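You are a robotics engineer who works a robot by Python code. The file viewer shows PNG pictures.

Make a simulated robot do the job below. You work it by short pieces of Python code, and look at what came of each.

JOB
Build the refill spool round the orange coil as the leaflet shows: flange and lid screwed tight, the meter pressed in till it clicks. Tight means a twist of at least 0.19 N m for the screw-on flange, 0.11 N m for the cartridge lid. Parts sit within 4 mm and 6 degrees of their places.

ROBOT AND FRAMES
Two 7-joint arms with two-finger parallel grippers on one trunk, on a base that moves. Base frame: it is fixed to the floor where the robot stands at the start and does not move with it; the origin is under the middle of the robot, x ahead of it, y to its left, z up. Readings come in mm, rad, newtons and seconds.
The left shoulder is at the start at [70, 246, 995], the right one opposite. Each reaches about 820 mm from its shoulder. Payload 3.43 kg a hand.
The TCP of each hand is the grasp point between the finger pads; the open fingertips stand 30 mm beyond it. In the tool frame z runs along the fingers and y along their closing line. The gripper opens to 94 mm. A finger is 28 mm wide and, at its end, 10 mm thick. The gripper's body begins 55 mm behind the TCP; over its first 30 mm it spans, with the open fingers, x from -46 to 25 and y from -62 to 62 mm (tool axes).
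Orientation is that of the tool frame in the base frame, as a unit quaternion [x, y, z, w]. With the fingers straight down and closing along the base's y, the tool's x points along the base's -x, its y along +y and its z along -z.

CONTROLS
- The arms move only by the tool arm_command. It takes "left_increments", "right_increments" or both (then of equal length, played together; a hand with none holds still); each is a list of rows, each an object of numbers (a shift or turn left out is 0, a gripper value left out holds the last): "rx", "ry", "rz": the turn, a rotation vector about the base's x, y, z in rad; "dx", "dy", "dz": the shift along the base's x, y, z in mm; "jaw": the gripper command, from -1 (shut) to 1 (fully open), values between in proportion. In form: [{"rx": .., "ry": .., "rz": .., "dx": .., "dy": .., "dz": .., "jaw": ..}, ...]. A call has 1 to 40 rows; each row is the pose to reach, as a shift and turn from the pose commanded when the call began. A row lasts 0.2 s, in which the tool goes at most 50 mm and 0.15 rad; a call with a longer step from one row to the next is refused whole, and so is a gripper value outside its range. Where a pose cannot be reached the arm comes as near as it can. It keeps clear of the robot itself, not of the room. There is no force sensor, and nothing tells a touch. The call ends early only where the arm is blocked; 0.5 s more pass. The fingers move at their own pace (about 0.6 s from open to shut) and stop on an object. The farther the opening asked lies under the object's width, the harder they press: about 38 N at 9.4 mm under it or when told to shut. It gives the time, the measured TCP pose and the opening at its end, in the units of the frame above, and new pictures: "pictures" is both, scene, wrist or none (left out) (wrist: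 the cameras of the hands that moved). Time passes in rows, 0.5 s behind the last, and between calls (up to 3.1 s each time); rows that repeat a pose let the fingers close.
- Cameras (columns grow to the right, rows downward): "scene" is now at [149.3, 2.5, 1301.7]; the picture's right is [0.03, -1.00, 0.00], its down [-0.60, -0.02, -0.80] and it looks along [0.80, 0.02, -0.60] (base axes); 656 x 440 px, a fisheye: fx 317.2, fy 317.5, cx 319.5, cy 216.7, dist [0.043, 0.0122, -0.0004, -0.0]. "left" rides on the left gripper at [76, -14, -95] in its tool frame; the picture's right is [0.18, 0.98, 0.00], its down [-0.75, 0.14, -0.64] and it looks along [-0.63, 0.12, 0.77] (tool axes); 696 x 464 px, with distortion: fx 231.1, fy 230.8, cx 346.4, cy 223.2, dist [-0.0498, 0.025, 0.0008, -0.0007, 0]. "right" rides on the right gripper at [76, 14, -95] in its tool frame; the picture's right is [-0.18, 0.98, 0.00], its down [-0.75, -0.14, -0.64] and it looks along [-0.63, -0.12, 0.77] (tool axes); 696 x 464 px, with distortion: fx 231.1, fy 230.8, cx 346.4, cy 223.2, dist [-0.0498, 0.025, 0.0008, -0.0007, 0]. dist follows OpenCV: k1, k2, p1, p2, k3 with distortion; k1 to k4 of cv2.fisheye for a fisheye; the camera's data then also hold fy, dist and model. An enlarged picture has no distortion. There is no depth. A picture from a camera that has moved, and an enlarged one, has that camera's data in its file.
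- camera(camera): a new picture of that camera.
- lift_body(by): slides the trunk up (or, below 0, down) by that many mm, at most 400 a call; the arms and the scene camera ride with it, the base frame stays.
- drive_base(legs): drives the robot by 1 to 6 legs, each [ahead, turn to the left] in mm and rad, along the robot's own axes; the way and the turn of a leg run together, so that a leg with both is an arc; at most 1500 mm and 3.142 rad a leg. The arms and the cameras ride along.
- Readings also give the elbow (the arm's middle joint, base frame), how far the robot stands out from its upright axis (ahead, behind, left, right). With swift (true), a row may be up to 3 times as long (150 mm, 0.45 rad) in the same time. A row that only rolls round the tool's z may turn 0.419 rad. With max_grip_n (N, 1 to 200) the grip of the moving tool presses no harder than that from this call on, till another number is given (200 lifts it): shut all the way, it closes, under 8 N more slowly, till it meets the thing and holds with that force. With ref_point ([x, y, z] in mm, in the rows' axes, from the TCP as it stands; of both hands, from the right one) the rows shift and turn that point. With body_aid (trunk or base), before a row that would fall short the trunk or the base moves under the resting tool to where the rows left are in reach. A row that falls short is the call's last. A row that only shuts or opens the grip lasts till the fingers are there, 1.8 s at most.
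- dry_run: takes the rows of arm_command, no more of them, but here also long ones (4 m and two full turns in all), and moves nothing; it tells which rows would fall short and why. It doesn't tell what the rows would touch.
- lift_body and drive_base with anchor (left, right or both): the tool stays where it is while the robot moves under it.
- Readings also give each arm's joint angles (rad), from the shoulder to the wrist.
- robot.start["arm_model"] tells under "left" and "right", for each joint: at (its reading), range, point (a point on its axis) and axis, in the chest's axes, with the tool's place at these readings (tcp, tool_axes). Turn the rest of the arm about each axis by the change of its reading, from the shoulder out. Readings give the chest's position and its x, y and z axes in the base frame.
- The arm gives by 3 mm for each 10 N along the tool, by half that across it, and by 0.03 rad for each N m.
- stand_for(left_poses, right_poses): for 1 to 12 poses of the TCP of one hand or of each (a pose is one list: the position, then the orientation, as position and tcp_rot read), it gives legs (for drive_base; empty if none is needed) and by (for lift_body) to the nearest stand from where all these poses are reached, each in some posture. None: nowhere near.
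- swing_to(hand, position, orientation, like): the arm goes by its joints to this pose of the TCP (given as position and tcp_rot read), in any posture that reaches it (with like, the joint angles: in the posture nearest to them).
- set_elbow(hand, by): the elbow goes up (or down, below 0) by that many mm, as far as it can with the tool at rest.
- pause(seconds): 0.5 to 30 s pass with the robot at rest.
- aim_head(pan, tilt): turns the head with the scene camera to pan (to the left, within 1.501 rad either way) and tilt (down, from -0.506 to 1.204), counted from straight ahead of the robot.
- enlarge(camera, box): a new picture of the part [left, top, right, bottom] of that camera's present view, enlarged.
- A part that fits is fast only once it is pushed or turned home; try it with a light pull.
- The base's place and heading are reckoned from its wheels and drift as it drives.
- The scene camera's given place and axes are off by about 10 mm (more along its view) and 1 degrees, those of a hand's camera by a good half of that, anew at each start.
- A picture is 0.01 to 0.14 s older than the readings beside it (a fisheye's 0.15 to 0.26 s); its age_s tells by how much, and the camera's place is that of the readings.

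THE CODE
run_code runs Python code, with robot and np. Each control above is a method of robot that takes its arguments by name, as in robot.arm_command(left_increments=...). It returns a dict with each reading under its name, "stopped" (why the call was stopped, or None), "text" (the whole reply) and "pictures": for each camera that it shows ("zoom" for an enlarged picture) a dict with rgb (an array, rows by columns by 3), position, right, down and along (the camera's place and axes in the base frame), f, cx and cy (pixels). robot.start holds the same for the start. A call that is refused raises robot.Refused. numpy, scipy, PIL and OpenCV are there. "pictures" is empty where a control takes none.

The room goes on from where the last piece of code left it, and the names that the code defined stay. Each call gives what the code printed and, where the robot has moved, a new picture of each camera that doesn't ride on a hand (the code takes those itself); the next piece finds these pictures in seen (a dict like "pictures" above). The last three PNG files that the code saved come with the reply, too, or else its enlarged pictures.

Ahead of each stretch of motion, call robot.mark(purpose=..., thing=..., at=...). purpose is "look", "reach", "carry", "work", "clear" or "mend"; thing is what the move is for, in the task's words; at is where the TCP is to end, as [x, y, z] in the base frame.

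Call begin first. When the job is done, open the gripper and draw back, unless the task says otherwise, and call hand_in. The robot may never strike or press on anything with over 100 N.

Request:
begin()

```text
The code runs in /workdir/runs/start0.
clock: 0.0
left_position: [479.3, 234.0, 1051.5]
left_tcp_rot: [0.0, 1.0, 0.0, -0.001]
left_opening: 93.9
left_joint angles: [2.96, 0.185, 0.195, 1.602, 0.29, -1.674, 0.707]
left_elbow: [149.0, 293.8, 1269.5]
right_position: [417.8, -202.7, 1036.5]
right_tcp_rot: [-0.001, 1.0, 0.0, 0.0]
right_opening: 93.8
right_joint angles: [2.96, 0.574, 0.579, 1.868, -0.037, -1.763, 1.19]
right_elbow: [140.3, -389.8, 1240.5]
trunk travel left (down, up): [-575.0, 265.0]
robot x, y, heading: [2.6, -1.7, 0.005]
stands out: [539.0, 272.0, 354.0, 468.0]
chest position: [0.2, -0.7, 996.0]
chest axes: [[1.0, 0.0, -0.0001], [0.0, 1.0, 0.0], [0.0001, 0.0, 1.0]]
head pan, tilt: [0.026, 0.641]
at 0 s; pictures: scene
```

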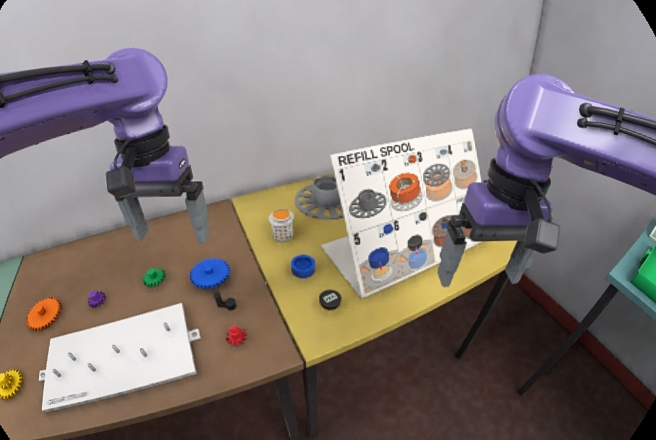

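```python
print(robot.start.keys())
print(robot.start['text'])
print(robot.start['arm_model'])
p=robot.start['pictures']['scene']
print({k:v for k,v in p.items() if k!='rgb'})
from PIL import Image
def save(p,name,s=1):
    im=Image.fromarray(p['rgb'] if isinstance(p,dict) else p)
    if s!=1: im=im.resize((int(im.width*s),int(im.height*s)),Image.LANCZOS)
    im.save(name)
r=robot.enlarge(camera='scene',box=[320,120,490,300])
z=r['pictures']['zoom']; print({k:v for k,v in z.items() if k!='rgb'}, z['rgb'].shape)
save(z,'a.png')
r=robot.enlarge(camera='scene',box=[240,160,380,320])
save(r['pictures']['zoom'],'b.png')
```

```text
dict_keys(['stopped', 'text', 'clock', 'left_position', 'left_tcp_rot', 'left_opening', 'left_joint angles', 'left_elbow', 'right_position', 'right_tcp_rot', 'right_opening', 'right_joint angles', 'right_elbow', 'trunk travel left (down, up)', 'robot x, y, heading', 'stands out', 'chest position', 'chest axes', 'head pan, tilt', 'pictures', 'arm_model'])
clock: 0.0
left_position: [479.3, 234.0, 1051.5]
left_tcp_rot: [0.0, 1.0, 0.0, -0.001]
left_opening: 93.9
left_joint angles: [2.96, 0.185, 0.195, 1.602, 0.29, -1.674, 0.707]
left_elbow: [149.0, 293.8, 1269.5]
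right_position: [417.8, -202.7, 1036.5]
right_tcp_rot: [-0.001, 1.0, 0.0, 0.0]
right_opening: 93.8
right_joint angles: [2.96, 0.574, 0.579, 1.868, -0.037, -1.763, 1.19]
right_elbow: [140.3, -389.8, 1240.5]
trunk travel left (down, up): [-575.0, 265.0]
robot x, y, heading: [2.6, -1.7, 0.005]
stands out: [539.0, 272.0, 354.0, 468.0]
chest position: [0.2, -0.7, 996.0]
chest axes: [[1.0, 0.0, -0.0001], [0.0, 1.0, 0.0], [0.0001, 0.0, 1.0]]
head pan, tilt: [0.026, 0.641]
{'left': {'at': [2.95973, 0.18413, 0.19478, 1.60186, 0.28938, -1.67377, 0.70668], 'range': [[-1.15192, 2.96706], [-0.40143, 2.56563], [-2.56563, 2.56563], [0.03491, 2.51327], [-2.86234, 2.86234], [-2.86234, 2.86234], [-3.00197, 3.00197]], 'point': [[69.9, 177.1, 0.1], [69.9, 246.3, 0.1], [85.3, 262.2, 84.1], [150.1, 293.7, 275.8], [259.6, 278.0, 285.9], [479.2, 233.4, 246.7], [479.2, 233.4, 191.7]], 'axis': [[0.0, -1.0, 0.0], [-0.9835, 0.0, 0.1807], [-0.1776, -0.1832, -0.9669], [0.158, 0.9645, -0.2117], [-0.9654, 0.1959, 0.1723], [-0.5626, -0.6587, 0.4996], [-0.0009, -0.0001, 1.0]], 'slides': [False, False, False, False, False, False, False], 'tcp': [479.3, 233.4, 56.7], 'tool_axes': [[-1.0, -0.0001, -0.0009], [-0.0001, 1.0, 0.0001], [0.0009, 0.0001, -1.0]]}, 'right': {'at': [2.96008, 0.57421, 0.57875, 1.86803, -0.03665, -1.76261, 1.19101], 'range': [[-1.15192, 2.96706], [-0.40143, 2.56563], [-2.56563, 2.56563], [0.03491, 2.51327], [-2.86234, 2.86234], [-2.86234, 2.86234], [-3.00197, 3.00197]], 'point': [[69.9, -177.1, 0.1], [69.9, -246.3, 0.1], [83.0, -293.4, 71.8], [139.8, -389.9, 243.4], [236.7, -337.3, 256.6], [417.3, -201.2, 232.3], [417.3, -201.2, 177.3]], 'axis': [[0.0, -1.0, 0.0], [0.9836, 0.0, -0.1804], [0.1515, -0.5431, 0.8259], [-0.456, 0.7029, 0.5459], [0.7942, 0.5982, -0.1069], [0.8046, -0.3212, -0.4995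], [0.0007, -0.0003, -1.0]], 'slides': [False, False, False, False, False, False, False], 'tcp': [417.4, -201.3, 42.3], 'tool_axes': [[-1.0, 0.0001, -0.0007], [0.0001, 1.0, -0.0003], [0.0007, -0.0003, -1.0]]}}
{'position': array([ 149.3,    2.5, 1301.7]), 'right': array([ 0.026 , -0.9997,  0.    ]), 'down': array([-0.5977, -0.0155, -0.8016]), 'along': array([ 0.8013,  0.0209, -0.5979]), 'f': 317.2, 'cx': 319.5, 'cy': 216.7, 'fy': 317.5, 'dist': array([ 0.043 ,  0.0122, -0.0004, -0.    ]), 'model': 'fisheye', 'age_s': 0.181}
{'position': array([ 149.3,    2.5, 1301.7]), 'right': array([ 0.026 , -0.9997,  0.    ]), 'down': array([-0.5977, -0.0155, -0.8016]), 'along': array([ 0.8013,  0.0209, -0.5979]), 'f': 1033.3, 'cx': 14.6, 'cy': 353.5, 'age_s': 0.181} (656, 656, 3)
at 0 s; pictures: a.png, b.png
```

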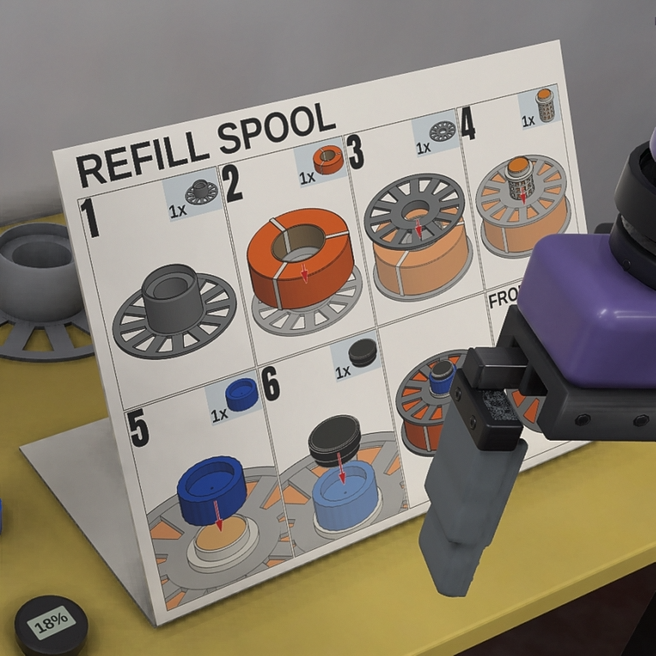

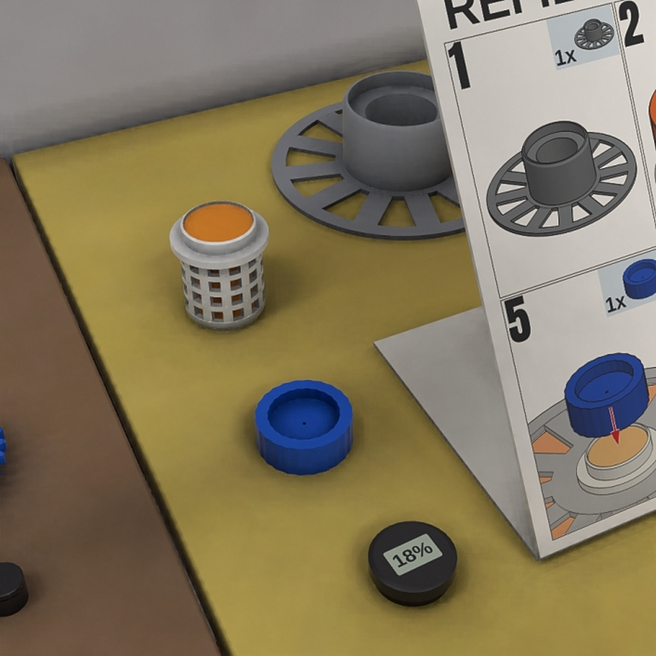

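```python
r=robot.camera(camera='left'); L0=r['pictures']['left']; save(L0,'a.png',1.5)
print({k:v for k,v in L0.items() if k!='rgb'})
r=robot.camera(camera='right'); R0=r['pictures']['right']; save(R0,'b.png',1.5)
print({k:v for k,v in R0.items() if k!='rgb'})
S0=robot.start['pictures']['scene']
save(S0,'c.png',2)
```

```text
{'position': array([ 403.7,  220.3, 1146.5]), 'right': array([-1.834e-01,  9.830e-01, -4.000e-04]), 'down': array([0.7542, 0.1409, 0.6414]), 'along': array([ 0.6306,  0.1173, -0.7672]), 'f': 231.1, 'cx': 346.4, 'cy': 223.2, 'fy': 230.8, 'dist': array([-0.0498,  0.025 ,  0.0008, -0.0007,  0.    ]), 'model': 'radial', 'age_s': 0.044}
{'position': array([ 340.7, -187.2, 1131.7]), 'right': array([ 1.839e-01,  9.830e-01, -2.000e-04]), 'down': array([ 0.7535, -0.1409,  0.6423]), 'along': array([ 0.6313, -0.1183, -0.7665]), 'f': 231.1, 'cx': 346.4, 'cy': 223.2, 'fy': 230.8, 'dist': array([-0.0498,  0.025 ,  0.0008, -0.0007,  0.    ]), 'model': 'radial', 'age_s': 0.018}
at 0 s; pictures: a.png, b.png, c.png
```

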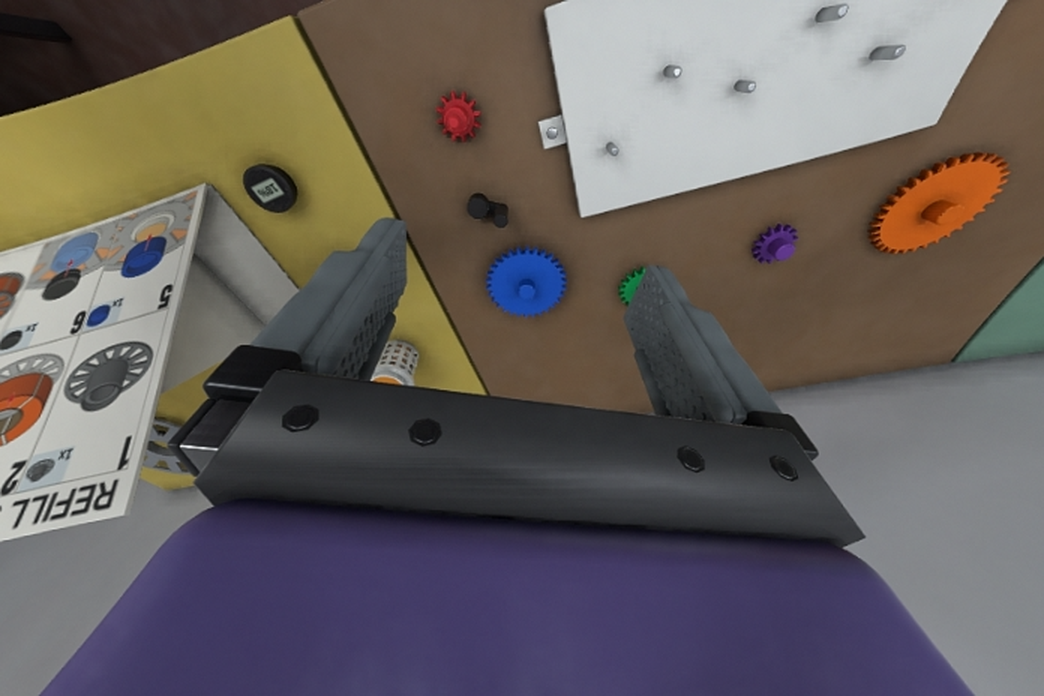

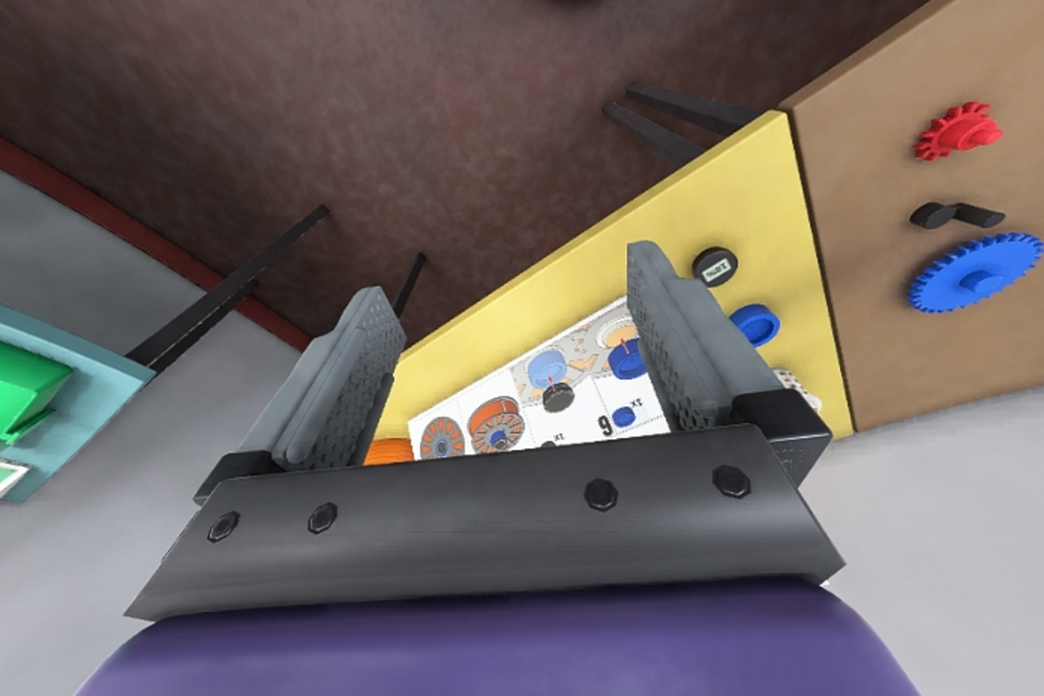

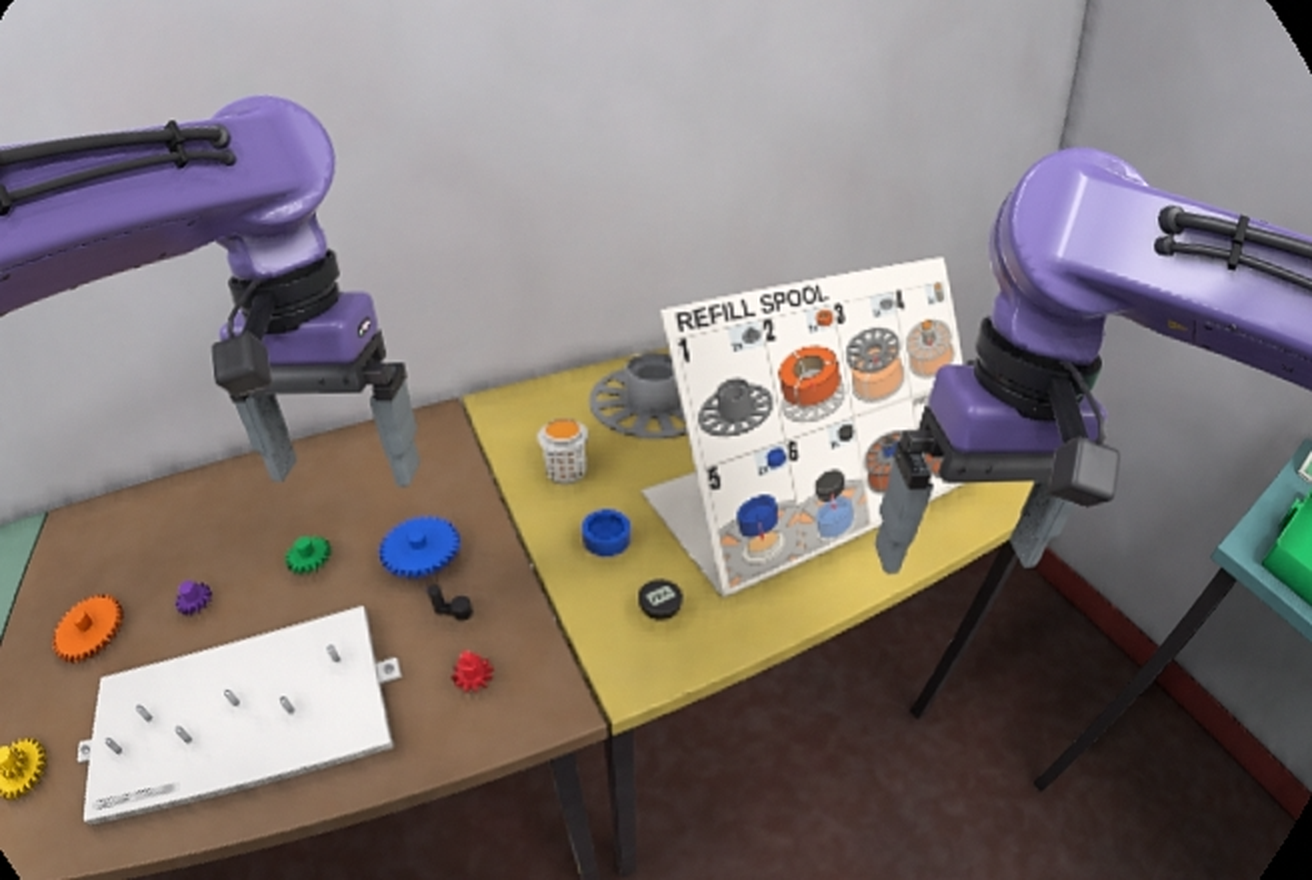

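```python
import cv2
from scipy.spatial.transform import Rotation as Rot
from scipy.optimize import least_squares
def Rcam(p): 
    M=np.array([p['right'],p['down'],p['along']],float).T
    U,_,Vt=np.linalg.svd(M); return U@Vt
def Kof(p): return np.array([[p['f'],0,p['cx']],[0,p.get('fy',p['f']),p['cy']],[0,0,1.]])
def ray(p,uv):
    uv=np.array(uv,float).reshape(-1,1,2); m=p.get('model')
    if m=='fisheye': n=cv2.fisheye.undistortPoints(uv,Kof(p),np.array(p['dist'],float)).reshape(-1,2)
    elif m=='radial': n=cv2.undistortPointsIter(uv,Kof(p),np.array(p['dist'],float),None,None,(3,100,1e-9)).reshape(-1,2)
    else: n=(uv.reshape(-1,2)-[p['cx'],p['cy']])/p['f']
    d=np.c_[n,np.ones(len(n))]@Rcam(p).T
    d/=np.linalg.norm(d,axis=1)[:,None]
    return d if len(d)>1 else d[0]
def proj(p,X):
    X=np.array(X,float).reshape(-1,3); c=(X-p['position'])@Rcam(p); m=p.get('model')
    if m=='fisheye': uv=cv2.fisheye.projectPoints(c.reshape(-1,1,3),np.zeros(3),np.zeros(3),Kof(p),np.array(p['dist'],float))[0].reshape(-1,2)
    elif m=='radial': uv=cv2.projectPoints(c,np.zeros(3),np.zeros(3),Kof(p),np.array(p['dist'],float))[0].reshape(-1,2)
    else: uv=c[:,:2]/c[:,2:]*p['f']+[p['cx'],p['cy']]
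    return uv if len(uv)>1 else uv[0]
def onz(p,uv,z):
    d=ray(p,uv); o=np.array(p['position'],float)
    if d.ndim==1: return o+d*(z-o[2])/d[2]
    return o+d*((z-o[2])/d[:,2])[:,None]
def tri(obs):
    A=np.zeros((3,3));b=np.zeros(3);L=[]
    for p,uv in obs:
        d=ray(p,uv);o=np.array(p['position'],float);M=np.eye(3)-np.outer(d,d);A+=M;b+=M@o;L.append((M,o))
    X=np.linalg.solve(A,b)
    return X.round(1),[round(float(np.linalg.norm(M@(X-o))),1) for M,o in L]
np.set_printoptions(suppress=True,precision=3,linewidth=150)
s=lambda u,v:(S0,(u/2-.25,v/2-.25)); l=lambda u,v:(L0,(u/1.5-.17,v/1.5-.17)); rr=lambda u,v:(R0,(u/1.5-.17,v/1.5-.17))
print('meter',tri([s(660,596),l(266,188),rr(716,269)]))
print('yellow front-left corner',tri([s(612,724),l(297,15),rr(782,111)]))
print('leaflet bottom left',tri([s(727,594),l(207,184)]))
print('leaflet top left',tri([s(661,308),l(127,513)]))
print('blue gear top',tri([s(416,538),l(526,291),rr(993,281)]))
print('white plate corner',tri([s(366,607),l(581,216)]))
for n,uv in dict(fl=(612,724),bl=(465,400),leafbl=(727,594),leafback=(643,491),frontedge=(1012,535),lid=(606,540),cart=(566,470),hub=(655,400)).items():
    print(n,[onz(*s(*uv),z).round(0) for z in (740,760)])
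```

```text
meter (array([555.9,  -8.8, 796.5]), [1.7, 4.7, 6.0])
yellow front-left corner (array([419.5,  36.4, 771.7]), [3.4, 6.5, 3.4])
leaflet bottom left (array([565.5, -76.4, 783.1]), [2.5, 2.5])
leaflet top left (array([ 697.6,   -3.5, 1042.5]), [0.7, 0.7])
blue gear top (array([612.4, 263.8, 814.6]), [5.8, 2.4, 5.7])
white plate corner (array([531.3, 308. , 778.3]), [3.8, 3.8])
fl [array([439.,  36., 740.]), array([429.,  35., 760.])]
bl [array([987., 310., 740.]), array([957., 299., 760.])]
leafbl [array([603., -84., 740.]), array([587., -81., 760.])]
leafback [array([776.,  14., 740.]), array([754.,  14., 760.])]
frontedge [array([ 689., -482.,  740.]), array([ 670., -465.,  760.])]
lid [array([685.,  57., 740.]), array([666.,  55., 760.])]
cart [array([816., 121., 740.]), array([792., 117., 760.])]
hub [array([993.,  -0., 740.]), array([963.,  -0., 760.])]
at 0 s; pictures: none, as the robot has not moved
```

```python
robot.mark(purpose='look',thing='the parts behind the leaflet',at=[417.8,-202.7,1296.5])
r=robot.lift_body(by=260)
print(r['text'])
r=robot.aim_head(pan=-0.2,tilt=0.95)
S1=r['pictures']['scene']; save(S1,'a.png',2)
r=robot.camera(camera='left'); L1=r['pictures']['left']; save(L1,'b.png',1.5)
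r=robot.camera(camera='right'); R1=r['pictures']['right']; save(R1,'c.png',1.5)
```

```text
clock: 3.7
left_position: [479.9, 232.7, 1310.6]
left_tcp_rot: [0.0, 1.0, 0.0, -0.001]
left_opening: 93.9
left_joint angles: [2.958, 0.183, 0.195, 1.595, 0.293, -1.682, 0.71]
left_elbow: [145.7, 293.1, 1529.5]
right_position: [418.0, -202.1, 1296.2]
right_tcp_rot: [-0.001, 1.0, 0.0, 0.0]
right_opening: 93.8
right_joint angles: [2.962, 0.572, 0.578, 1.864, -0.031, -1.768, 1.19]
right_elbow: [139.2, -393.4, 1493.0]
trunk travel left (down, up): [-835.0, 5.0]
robot x, y, heading: [2.6, -1.7, 0.005]
stands out: [540.0, 272.0, 354.0, 467.0]
chest position: [-0.1, 0.1, 1251.7]
chest axes: [[1.0, 0.0, -0.0003], [0.0, 1.0, 0.0], [0.0003, 0.0, 1.0]]
head pan, tilt: [0.026, 0.641]
at 5 s; pictures: scene, a.png, b.png, c.png
```

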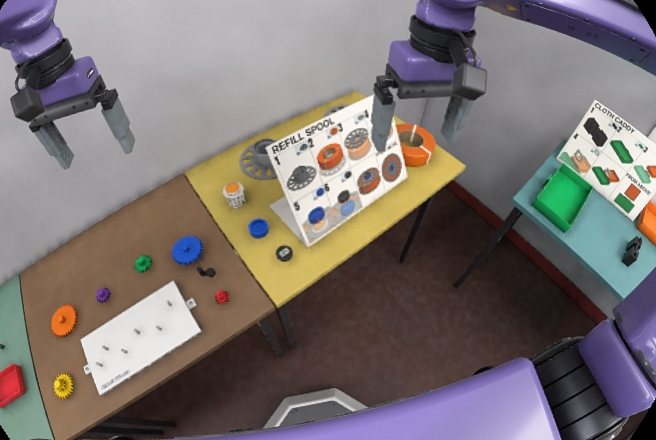

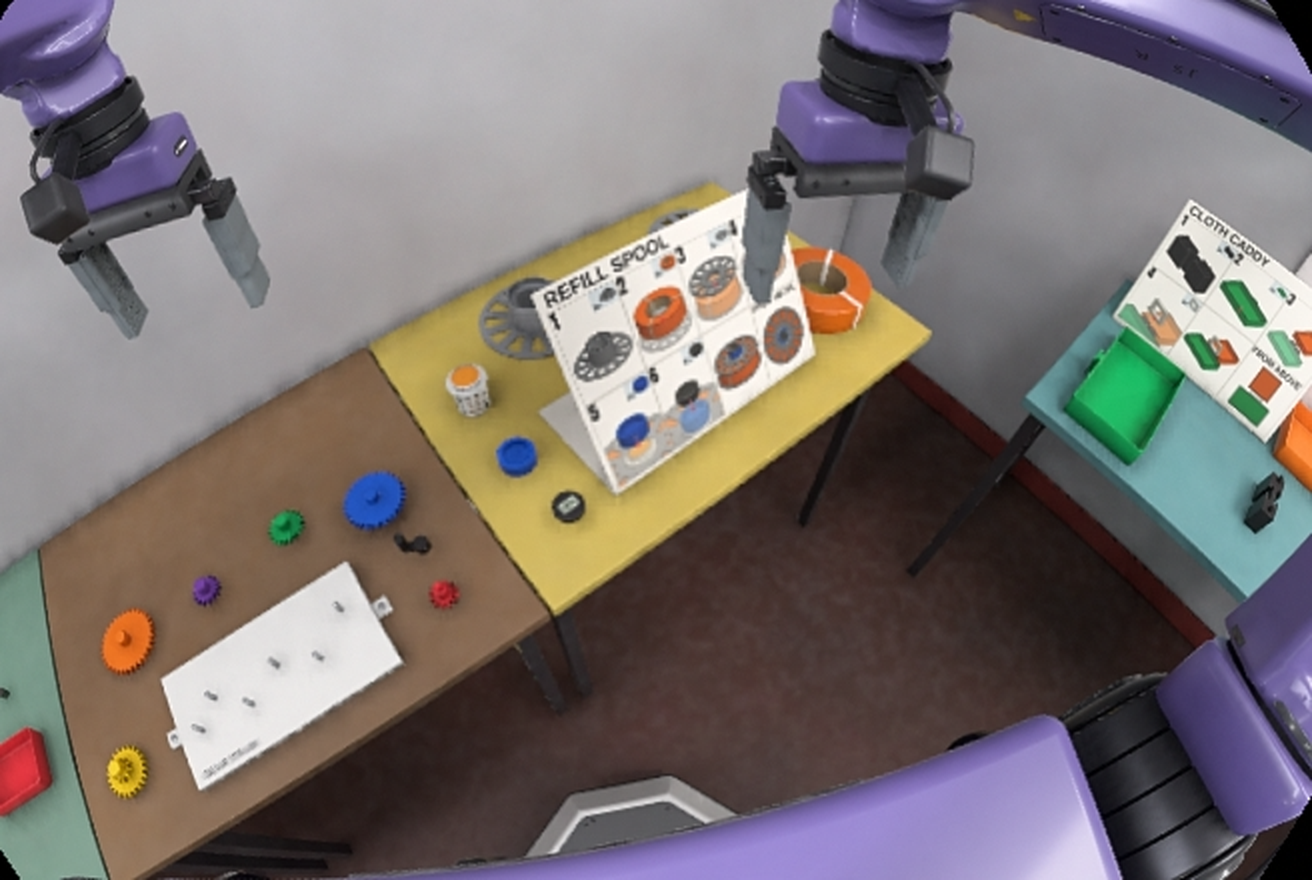

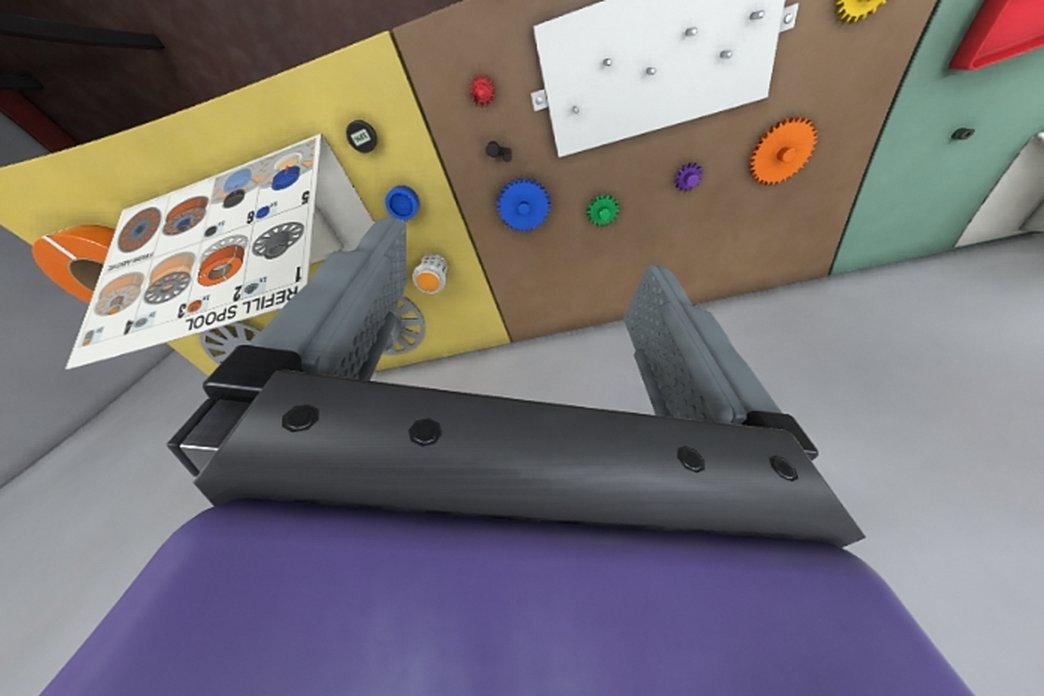

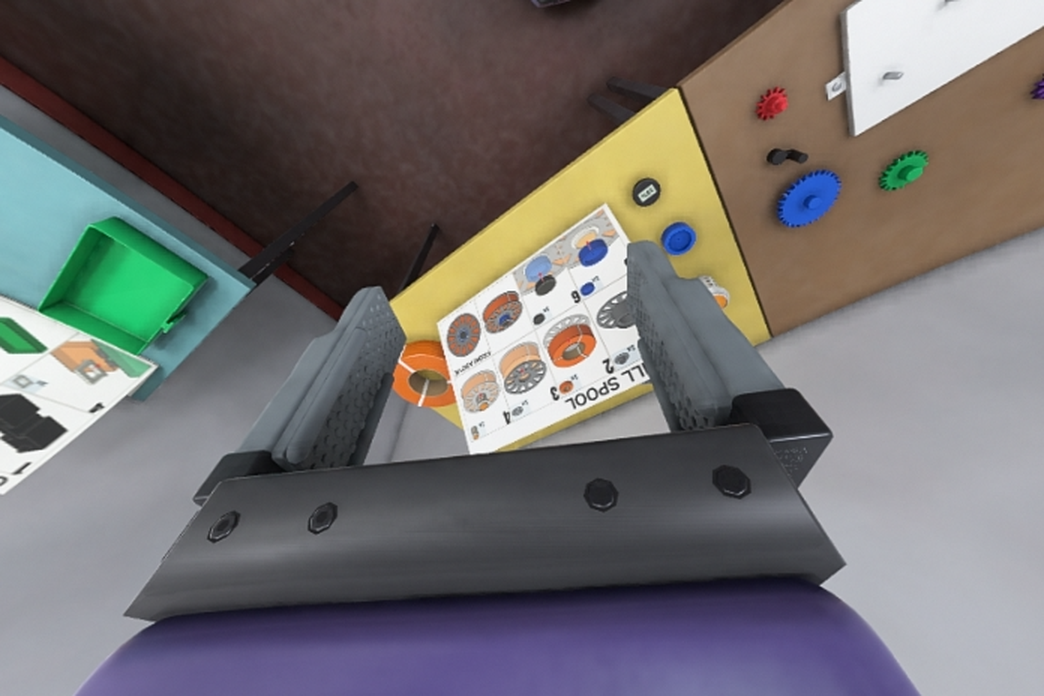

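```python
Z1=robot.enlarge(camera='scene',box=[290,80,470,200])['pictures']['zoom']; save(Z1,'a.png',1.5)
Z2=robot.enlarge(camera='right',box=[250,125,450,310])['pictures']['zoom']; save(Z2['rgb'][::-1,::-1],'b.png',1.5)
Z3=robot.enlarge(camera='left',box=[10,80,320,270])['pictures']['zoom']; save(Z3['rgb'][::-1,::-1],'c.png',1.5)
```

```text
at 5 s; pictures: a.png, b.png, c.png
```

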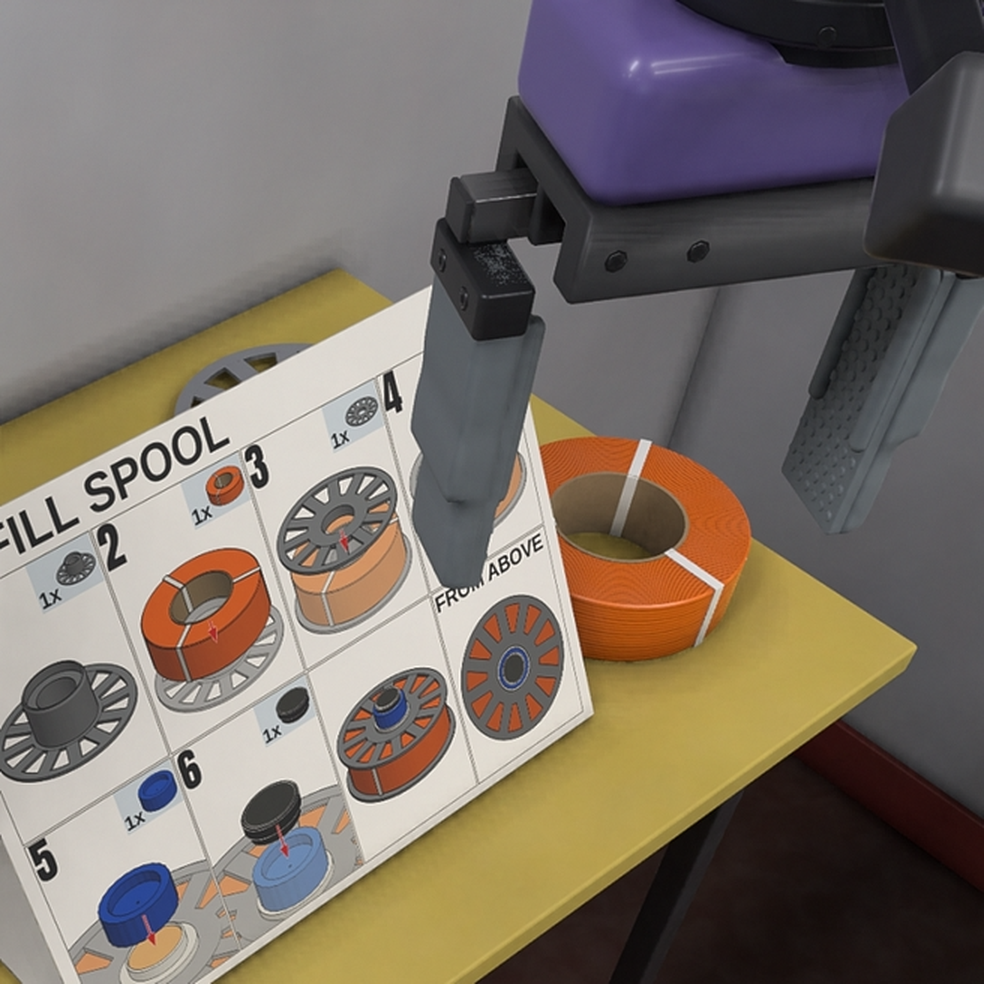

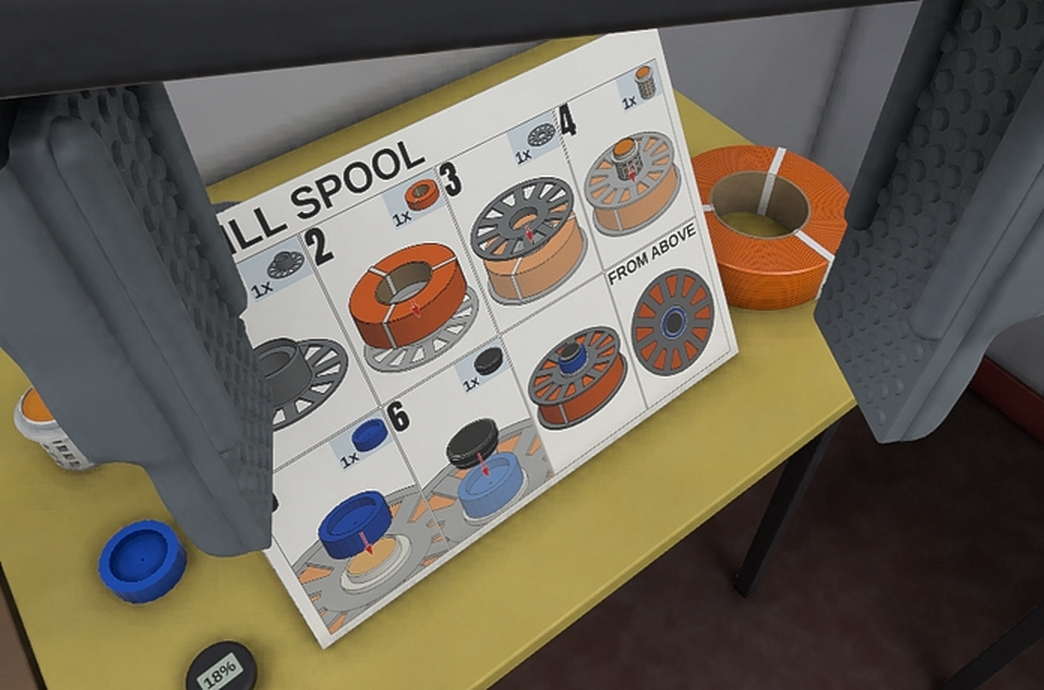

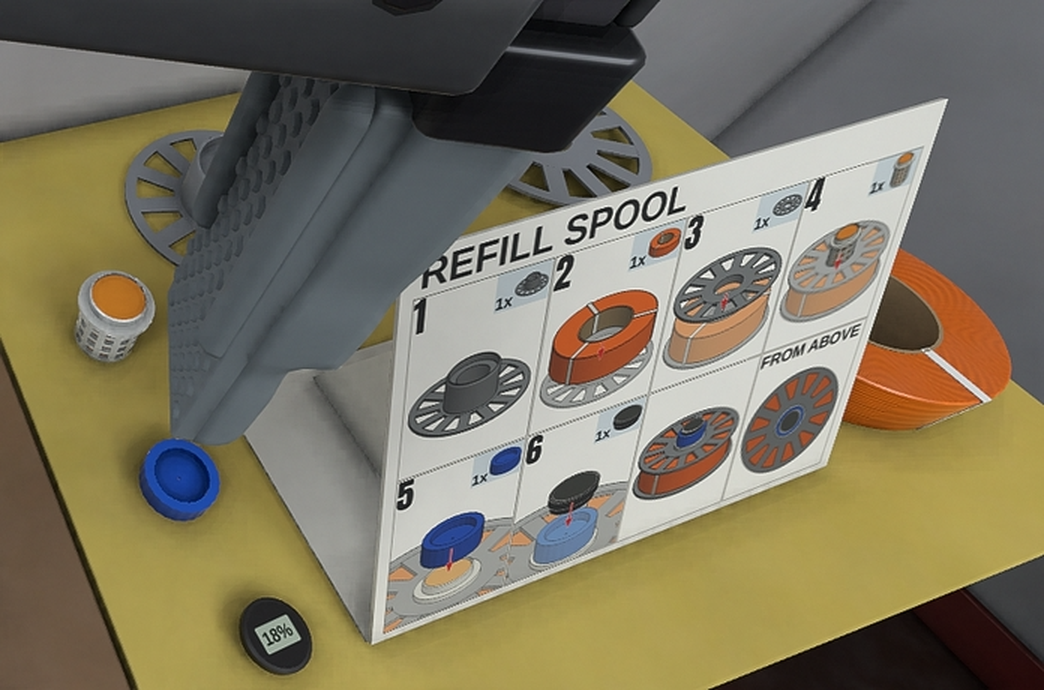

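```python
s1=lambda u,v:(S1,(u/2-.25,v/2-.25)); l1=lambda u,v:(L1,(u/1.5-.17,v/1.5-.17)); r1=lambda u,v:(R1,(u/1.5-.17,v/1.5-.17))
pts={
'meter':[s(660,596),l(266,188),rr(716,269),s1(568,505),l1(360,137),r1(647,192)],
'FL':[s(612,724),l(297,15),rr(782,111),s1(557,611),l1(388,32),r1(677,88)],
'BL':[s(465,399),s1(371,349),l1(510,342),r1(769,338)],
'leafBL':[s(727,594),l(207,184),s1(618,492),l1(321,134),r1(607,204)],
'leafBR':[s1(815,356),l1(121,210),r1(437,322),rr(408,420)],
'leafTL':[s(661,308),l(127,513),s1(531,293)],
'leafTR':[s(943,258),l1(66,368)],
'carttop':[s(563,428),s1(466,376),l1(429,281)],
'bluegear':[s(416,538),l(526,291),rr(993,281),s1(371,496),l1(524,210),r1(815,202)],
'platecorner':[s(366,607),l(581,216),s1(347,563),l1(559,156),r1(853,135)],
}
for k,v in pts.items(): print(k,tri(v))
ZT=777
for n,uv in dict(FL=(557,611),FR=(931,333),BL=(371,349),BR=(712,183),foot=(540,413),tealcorner=(1027,400),tealfront=(1240,592),brownfront=(110,876)).items(): print(n,onz(*s1(*uv),ZT).round(0))
for n,uv in dict(legFL=(583,692),legBrown=(559,711),legFR=(803,524),legteal=(911,574),legbrown2=(350,850),wall1=(900,378),wall2=(1190,645)).items(): print(n,onz(*s1(*uv),0).round(0))
for z in (100,200,300):
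    print(z,[onz(*s1(*uv),z).round(0) for uv in [(528,853),(569,795),(670,776),(735,817)]])
```

```text
meter (array([556.1,  -8.6, 794.8]), [1.0, 4.4, 6.6, 4.8, 4.0, 6.5])
FL (array([419.3,  34.8, 770.6]), [3.4, 6.8, 3.9, 4.6, 3.4, 4.7])
BL (array([961.5, 301.3, 761.3]), [2.4, 11.4, 1.5, 13.8])
leafBL (array([567. , -76.1, 782.3]), [2.2, 3.3, 1.1, 5.6, 8.1])
leafBR (array([ 753.5, -442.7,  794.2]), [12.3, 3.8, 10.1, 5.9])
leafTL (array([ 696.1,   -3.2, 1042.6]), [0.4, 1.3, 1.2])
leafTR (array([ 879.8, -365. , 1045.5]), [3.8, 3.8])
carttop (array([766.8, 113.4, 845.1]), [2.9, 2.0, 1.9])
bluegear (array([615.2, 265.5, 810.6]), [5.2, 1.5, 7.1, 7.0, 1.6, 6.9])
platecorner (array([530. , 308.5, 779.3]), [5.0, 2.5, 3.6, 4.3, 6.1])
FL [414.  31. 777.]
FR [ 772. -680.  777.]
BL [928. 293. 777.]
BR [1289. -415.  777.]
foot [727.  15. 777.]
tealcorner [ 596. -790.  777.]
tealfront [  155. -1016.   777.]
brownfront [120. 669. 777.]
legFL [488.  48.   0.]
legBrown [452. 112.   0.]
legFR [ 815. -617.    0.]
legteal [ 598. -866.    0.]
legbrown2 [181. 656.   0.]
wall1 [ 1256. -1138.     0.]
wall2 [  110. -1701.     0.]
100 [array([134., 219., 100.]), array([244., 113., 100.]), array([ 243., -106.,  100.]), array([ 125., -220.,  100.])]
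200 [array([134., 202., 200.]), array([236., 104., 200.]), array([ 235., -100.,  200.]), array([ 125., -206.,  200.])]
300 [array([134., 186., 300.]), array([228.,  95., 300.]), array([227., -93., 300.]), array([ 126., -192.,  300.])]
at 5 s; pictures: none, as the robot has not moved
```

```python
O=np.array([417.,33.]); U=np.array([0.45,-0.893]); U/=np.linalg.norm(U); V=np.array([-U[1],U[0]])
def uv_(X): X=np.array(X)[...,:2]-O; return np.stack([X@U,X@V],-1).round(0)
def circ(P):
    P=np.array(P)[:,:2]; A=np.c_[2*P,np.ones(len(P))]; c=np.linalg.lstsq(A,(P**2).sum(1),rcond=None)[0]
    R=np.sqrt(c[2]+c[:2]@c[:2]); return c[:2].round(1),round(R,1),np.abs(np.linalg.norm(P-c[:2],axis=1)-R).max().round(1)
# hub flange rim in S0, S1
for name,pp,f,z in [('base S0',[(590,398),(597,380),(612,367),(600,418),(625,432),(660,437),(682,435)],s,781),
                    ('base S1',[(479,322),(487,298),(502,286),(487,346),(510,358),(545,358)],s1,781)]:
    c=circ([onz(*f(*q),z) for q in pp]); print(name,c,uv_(c[0]))
def zf(Z,flip=False,k=1.5):
    h,w=Z['rgb'].shape[:2]
    def g(u,v):
        u=(u+.5)/k-.5; v=(v+.5)/k-.5
        return (Z,(w-1-u,h-1-v) if flip else (u,v))
    return g
z1=zf(Z1);z2=zf(Z2,True);z3=zf(Z3,True)
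for z in (781,795):
    c=circ([onz(*z3(*q),z) for q in [(508,188),(540,202),(580,204),(630,192),(651,170),(643,135),(612,103)]]); print('flange',z,c,uv_(c[0]))
    c=circ([onz(*z1(*q),z) for q in [(175,412),(190,383),(225,358),(270,344),(310,344)]]); print('flange',z,c,uv_(c[0]))
c=circ([onz(*z3(*q),781) for q in [(125,190),(133,160),(160,138),(195,129),(133,225),(160,255)]]); print('base',c,uv_(c[0]))
for z in (830,840):
    c=circ([onz(*z1(*q),z) for q in [(552,505),(570,481),(610,473),(660,487),(688,520),(670,550),(625,560),(575,547)]]); print('coil in',z,c,uv_(c[0]))
    c=circ([onz(*z1(*q),z) for q in [(545,444),(600,436),(680,453),(735,495),(750,535),(722,580),(650,602),(580,597)]]); print('coil out',z,c,uv_(c[0]))
c=circ([onz(*z1(*q),777) for q in [(586,657),(620,660),(660,657),(700,645)]]); print('coil bottom',c)
for k,v in pts.items(): print(k,uv_(tri(v)[0]))
```

```text
base S0 (array([948.6,  -8.7]), np.float64(107.7), np.float64(2.0)) [276. 456.]
base S1 (array([938.9,  -3.8]), np.float64(106.1), np.float64(3.2)) [268. 450.]
flange 781 (array([1116. , -335.1]), np.float64(115.2), np.float64(3.6)) [643. 459.]
flange 781 (array([1089.2, -331.9]), np.float64(99.9), np.float64(1.2)) [628. 436.]
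flange 795 (array([1100. , -322.6]), np.float64(112.7), np.float64(3.5)) [625. 450.]
flange 795 (array([1071.3, -326. ]), np.float64(98.0), np.float64(1.2)) [615. 423.]
base (array([939.6,  -5.7]), np.float64(102.9), np.float64(1.2)) [270. 449.]
coil in 830 (array([ 883.2, -495.3]), np.float64(45.6), np.float64(1.4)) [682. 179.]
coil out 830 (array([ 883.1, -495.2]), np.float64(86.7), np.float64(2.2)) [681. 179.]
coil in 840 (array([ 872.5, -488.4]), np.float64(44.9), np.float64(1.4)) [671. 172.]
coil out 840 (array([ 872.4, -488.3]), np.float64(85.4), np.float64(2.2)) [670. 172.]
coil bottom (array([ 909.6, -502.4]), np.float64(111.8), np.float64(0.0))
meter [100. 105.]
FL [-1.  3.]
BL [  5. 607.]
leafBL [165.  85.]
leafBR [576.  86.]
leafTL [158. 233.]
leafTR [564. 234.]
carttop [ 86. 349.]
bluegear [-118.  282.]
platecorner [-195.  225.]
at 5 s; pictures: none, as the robot has not moved
```

```python
AM=robot.start['arm_model']
def fk(hand,q,full=False):
    m=AM[hand]; R=np.eye(3); t=np.zeros(3); P=[]
    for i in range(7):
        a=np.array(m['axis'][i]); a=a/np.linalg.norm(a); p=np.array(m['point'][i])
        P.append(R@p+t)
        Ri=Rot.from_rotvec(a*(q[i]-m['at'][i])).as_matrix()
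        t=R@(p-Ri@p)+t; R=R@Ri
    X=R@np.array(m['tcp'])+t; Rt=R@np.array(m['tool_axes']).T
    return (X,Rt,np.array(P)) if full else (X,Rt)
for h in ('left','right'):
    m=AM[h]; P=np.array(m['point']); print(h,np.linalg.norm(P[3]-P[1]),np.linalg.norm(P[5]-P[3]))
    q=np.array(m['at']); best=0
    for e in np.linspace(0.035,1,20):
        q[3]=e; P=fk(h,q,True)[2]; d=np.linalg.norm(P[5]-P[1]); print(round(e,2),round(d),end='; ')
    print()
def Rdown(yaw): return (Rot.from_rotvec([0,0,yaw])*Rot.from_quat([0,1,0,0]))
def W(u,v,z): return np.r_[O+U*u+V*v,z]
for name,lp,rp in [('hub both',[list(W(270,450,860))+list(Rdown(0.47).as_quat())],[list(W(270,450,860))+list(Rdown(0.47).as_quat())]),
                   ('hub+flange right',None,[list(W(270,450,860))+list(Rdown(0.47).as_quat()),list(W(615,430,800))+list(Rdown(0.47).as_quat()),list(W(672,175,830))+list(Rdown(0.47).as_quat())])]:
    kw={}
    if lp: kw['left_poses']=[[float(x) for x in p] for p in lp]
    if rp: kw['right_poses']=[[float(x) for x in p] for p in rp]
    r=robot.stand_for(**kw); print(name,r['text'])
```

```text
left 291.01424363766114 335.84179311098256
0.04 625; 0.09 626; 0.14 627; 0.19 627; 0.24 627; 0.29 626; 0.34 625; 0.39 624; 0.44 622; 0.49 620; 0.54 617; 0.59 614; 0.64 611; 0.7 607; 0.75 603; 0.8 598; 0.85 593; 0.9 588; 0.95 583; 1.0 576; 
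right 291.03583971737913 335.76353286204267
0.04 625; 0.09 626; 0.14 627; 0.19 627; 0.24 627; 0.29 626; 0.34 625; 0.39 624; 0.44 622; 0.49 620; 0.54 617; 0.59 614; 0.64 611; 0.7 607; 0.75 603; 0.8 598; 0.85 593; 0.9 588; 0.95 582; 1.0 576; 
hub both legs: [[0.0, -0.464], [670.8, 0.0], [0.0, 0.988]]
by: -100.0
hub+flange right legs: [[0.0, -0.675], [480.2, 0.0], [0.0, 1.723]]
by: -100.0
at 5 s; pictures: scene
```

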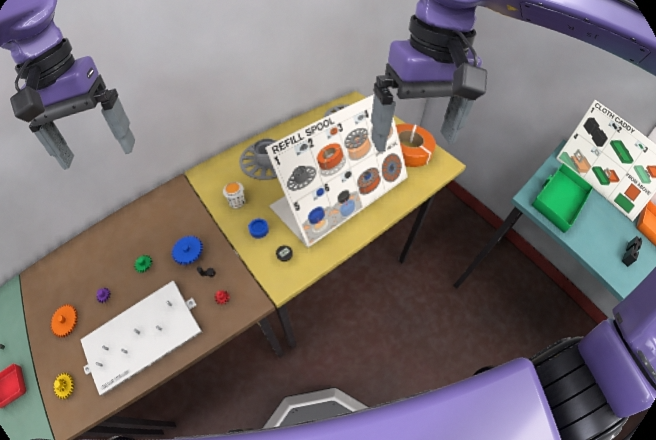

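```python
from scipy.spatial.transform import Slerp
last={}
cmd={}
def note(r):
    last.update({k:v for k,v in r.items() if k not in('pictures','text')}); return r
def meas(h): return np.array(last[h+'_position'],float),Rot.from_quat(last[h+'_tcp_rot'])
def sync(hs=('left','right')):
    for h in hs: cmd[h]=meas(h)
def yaw_of(R):
    y=R.as_matrix()[:,1]; return np.arctan2(-y[0],y[1])
def status(h):
    p,R=meas(h); e=(R*cmd[h][1].inv()).as_rotvec()
    print(h,'pos',p,'uv',uv_(p),'err',(p-cmd[h][0]).round(1),'rot err',e.round(3),'yaw',round(yaw_of(R),3),'open',last[h+'_opening'],'q',last[h+'_joint angles'],'elbow',last[h+'_elbow'],'chest z',last['chest position'][2])
def path(h,wps,v=35,w=0.13,ease=True,blend=0):
    # wps: (pos|None, Rot|None, jaw|None); returns absolute poses, one a row
    p,R=cmd[h]; P=[p];Rs=[R];J=[None]
    for a in wps:
        P.append(P[-1] if a[0] is None else np.array(a[0],float)); Rs.append(Rs[-1] if a[1] is None else a[1]); J.append(a[2] if len(a)>2 else None)
    T=[0]
    for i in range(1,len(P)): T.append(T[-1]+max(np.linalg.norm(P[i]-P[i-1])/v,(Rs[i]*Rs[i-1].inv()).magnitude()/w,1e-3))
    T=np.array(T); P=np.array(P); sl=Slerp(T,Rot.concatenate(Rs))
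    n=max(1,int(np.ceil(T[-1]+(2 if ease and T[-1]>2 else 0))))
    wt=np.ones(n)
    if ease and n>4: wt[[0,-1]]=0.33; wt[[1,-2]]=0.67
    ts=np.minimum(np.cumsum(wt)/wt.sum()*T[-1],T[-1]); out=[]
    for t in ts:
        b=min(blend,t,T[-1]-t); tt=np.linspace(t-b,t+b,9)
        pp=np.array([np.interp(tt,T,P[:,k]).mean() for k in range(3)])
        i=min(max(np.searchsorted(T,t),1),len(T)-1)
        out.append((pp,sl(t),J[i]))
    return out
def rows_of(h,poses,start=None):
    p0,R0_=start or cmd[h]; rows=[]
    for p,R,j in poses:
        d=p-p0; rv=(R*R0_.inv()).as_rotvec()
        row=dict(dx=float(d[0]),dy=float(d[1]),dz=float(d[2]),rx=float(rv[0]),ry=float(rv[1]),rz=float(rv[2]))
        if j is not None: row['jaw']=float(j)
        rows.append(row)
    return rows
def play(left=None,right=None,pictures='none',**kw):
    ps={h:list(x) for h,x in(('left',left),('right',right)) if x}
    n=max(len(x) for x in ps.values())
    for x in ps.values(): x+= [x[-1]]*(n-len(x))
    for i in range(0,n,40):
        a={h+'_increments':rows_of(h,x[i:i+40]) for h,x in ps.items()}
        if pictures!='none' and i+40>=n: a['pictures']=pictures
        r=note(robot.arm_command(**a,**kw))
        for h,x in ps.items(): cmd[h]=x[i:i+40][-1][:2]
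        if r['stopped']: print('STOPPED',r['stopped']); print(r['text']); break
    for h in ps: status(h)
    return r
def dry(h,poses):
    k=max(1,int(np.ceil(len(poses)/40))); ps=poses[::-1][::k][::-1]
    print(robot.dry_run(**{h+'_increments':rows_of(h,ps)})['text'])
def jaw(mm): return float(np.clip(mm/94*2-1,-1,1))
def cam(c):
    r=note(robot.camera(camera=c)); return r['pictures'][c]
def zoom(c,box): return robot.enlarge(camera=c,box=[int(round(b)) for b in box])['pictures']['zoom']
r=robot.camera(camera='right'); print(r.keys()); note(r); print(r['text'])
```

```text
dict_keys(['stopped', 'text', 'taken', 'pictures'])
taken
at 5 s; pictures: none, as the robot has not moved
```

```python
def cam(c): return robot.camera(camera=c)['pictures'][c]
cmd['left']=(np.array([479.9,232.7,1310.6]),Rdown(0)); cmd['right']=(np.array([418.0,-202.1,1296.2]),Rdown(0))
ps=path('right',[([380,-360,1250],Rdown(np.pi/2),None)])
dry('right',ps)
robot.mark(purpose='reach',thing='orange coil',at=[380,-360,1250])
r=play(right=ps)
R2=cam('right'); save(R2,'a.png',1.5)
```

```text
every row is in reach
right pos [ 380.2 -359.6 1250.2] uv [ 334. -210.] err [0.2 0.4 0.2] rot err [ 0.003 -0.     0.   ] yaw 1.571 open 93.8 q [2.663, 1.398, 0.981, 2.039, -0.204, -2.496, 0.068] elbow [119.3, -528.7, 1311.8] chest z 1253.8
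at 8 s; pictures: scene, a.png
```

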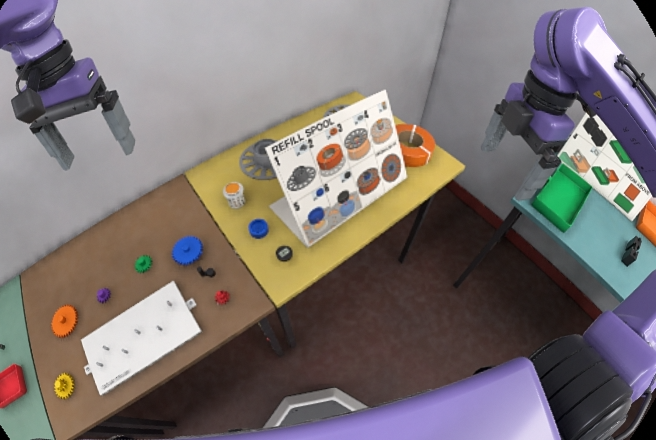

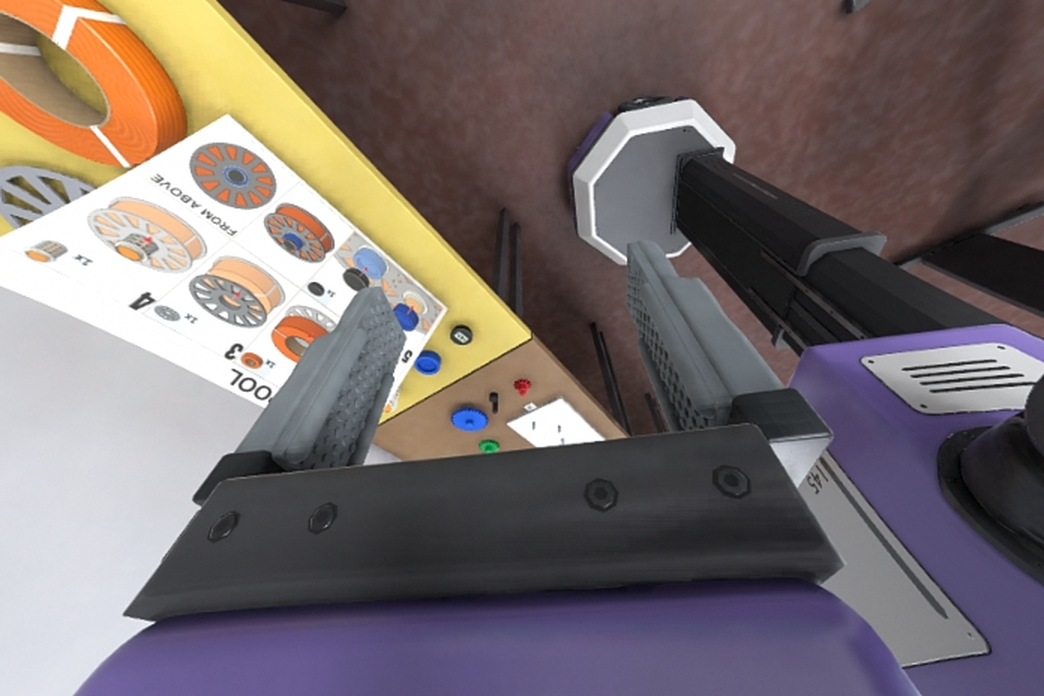

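```python
r2=lambda u,v:(R2,(u/1.5-.17,v/1.5-.17))
for z in (200,250,300): print(z,'column foot',onz(*r2(680,154),z).round(),onz(*r2(673,226),z).round(),onz(*r2(723,149),z).round(),'base',[onz(*r2(*q),z).round() for q in [(573,176),(578,236),(616,114),(690,98),(735,146)]])
print('basecorner',tri([r2(573,176),s1(670,776)]),tri([r2(578,236),s1(569,795)]),tri([r2(616,114),s1(742,822)]))
def ony(p,uv,y):
    d=ray(p,uv);o=np.array(p['position']);return (o+d*(y-o[1])/d[1]).round()
for y in (-70,-100): print('collar',ony(*r2(797,273),y),ony(*r2(812,241),y),ony(*r2(883,235),y))
for y in (-130,-160): print('chest',ony(*r2(808,347),y),ony(*r2(1000,326),y),ony(*r2(788,385),y))
print('legs',[ (onz(*r2(*q),0).round(),uv_(onz(*r2(*q),0))) for q in [(503,209),(515,224),(345,5)]])
Z=zoom('right',[360,40,696,376]); save(Z,'a.png',1.3)
S2=seen['scene']
Z4=zoom('scene',[300,85,420,135]); save(Z4,'b.png',1.3)
Z5=zoom('right',[0,0,180,180]); save(Z5,'c.png',1.3)
```

```text
200 column foot [ -70. -103.  200.] [-69. 130. 200.] [-198.  -95.  200.] base [array([257., -96., 200.]), array([258., 108., 200.]), array([ 121., -243.,  200.]), array([ -84., -246.,  200.]), array([-233.,  -97.,  200.])]
250 column foot [ -51. -117.  250.] [-50. 105. 250.] [-174. -109.  250.] base [array([ 262., -111.,  250.]), array([263.,  85., 250.]), array([ 131., -252.,  250.]), array([ -64., -254.,  250.]), array([-207., -112.,  250.])]
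300 column foot [ -32. -132.  300.] [-31.  80. 300.] [-149. -124.  300.] base [array([ 266., -125.,  300.]), array([267.,  61., 300.]), array([ 142., -260.,  300.]), array([ -44., -262.,  300.]), array([-181., -126.,  300.])]
basecorner (array([246., -96., 185.]), [10.6, 10.6]) (array([246.9, 109.6, 186.7]), [11.1, 11.1]) (array([ 108.3, -229.5,  128.8]), [3.3, 3.3])
collar [-37. -70. 848.] [-117.  -70.  757.] [-222.  -70.  774.]
collar [  -4. -100.  889.] [ -77. -100.  805.] [-174. -100.  821.]
chest [  99. -130. 1069.] [ -74. -130. 1072.] [ 146. -130. 1116.]
chest [ 125. -160. 1096.] [ -31. -160. 1099.] [ 168. -160. 1139.]
legs [(array([518.,  37.,   0.]), array([42., 92.])), (array([484., 106.,   0.]), array([-35.,  93.])), (array([ 834., -621.,    0.]), array([772.,  78.]))]
at 8 s; pictures: a.png, b.png, c.png
```

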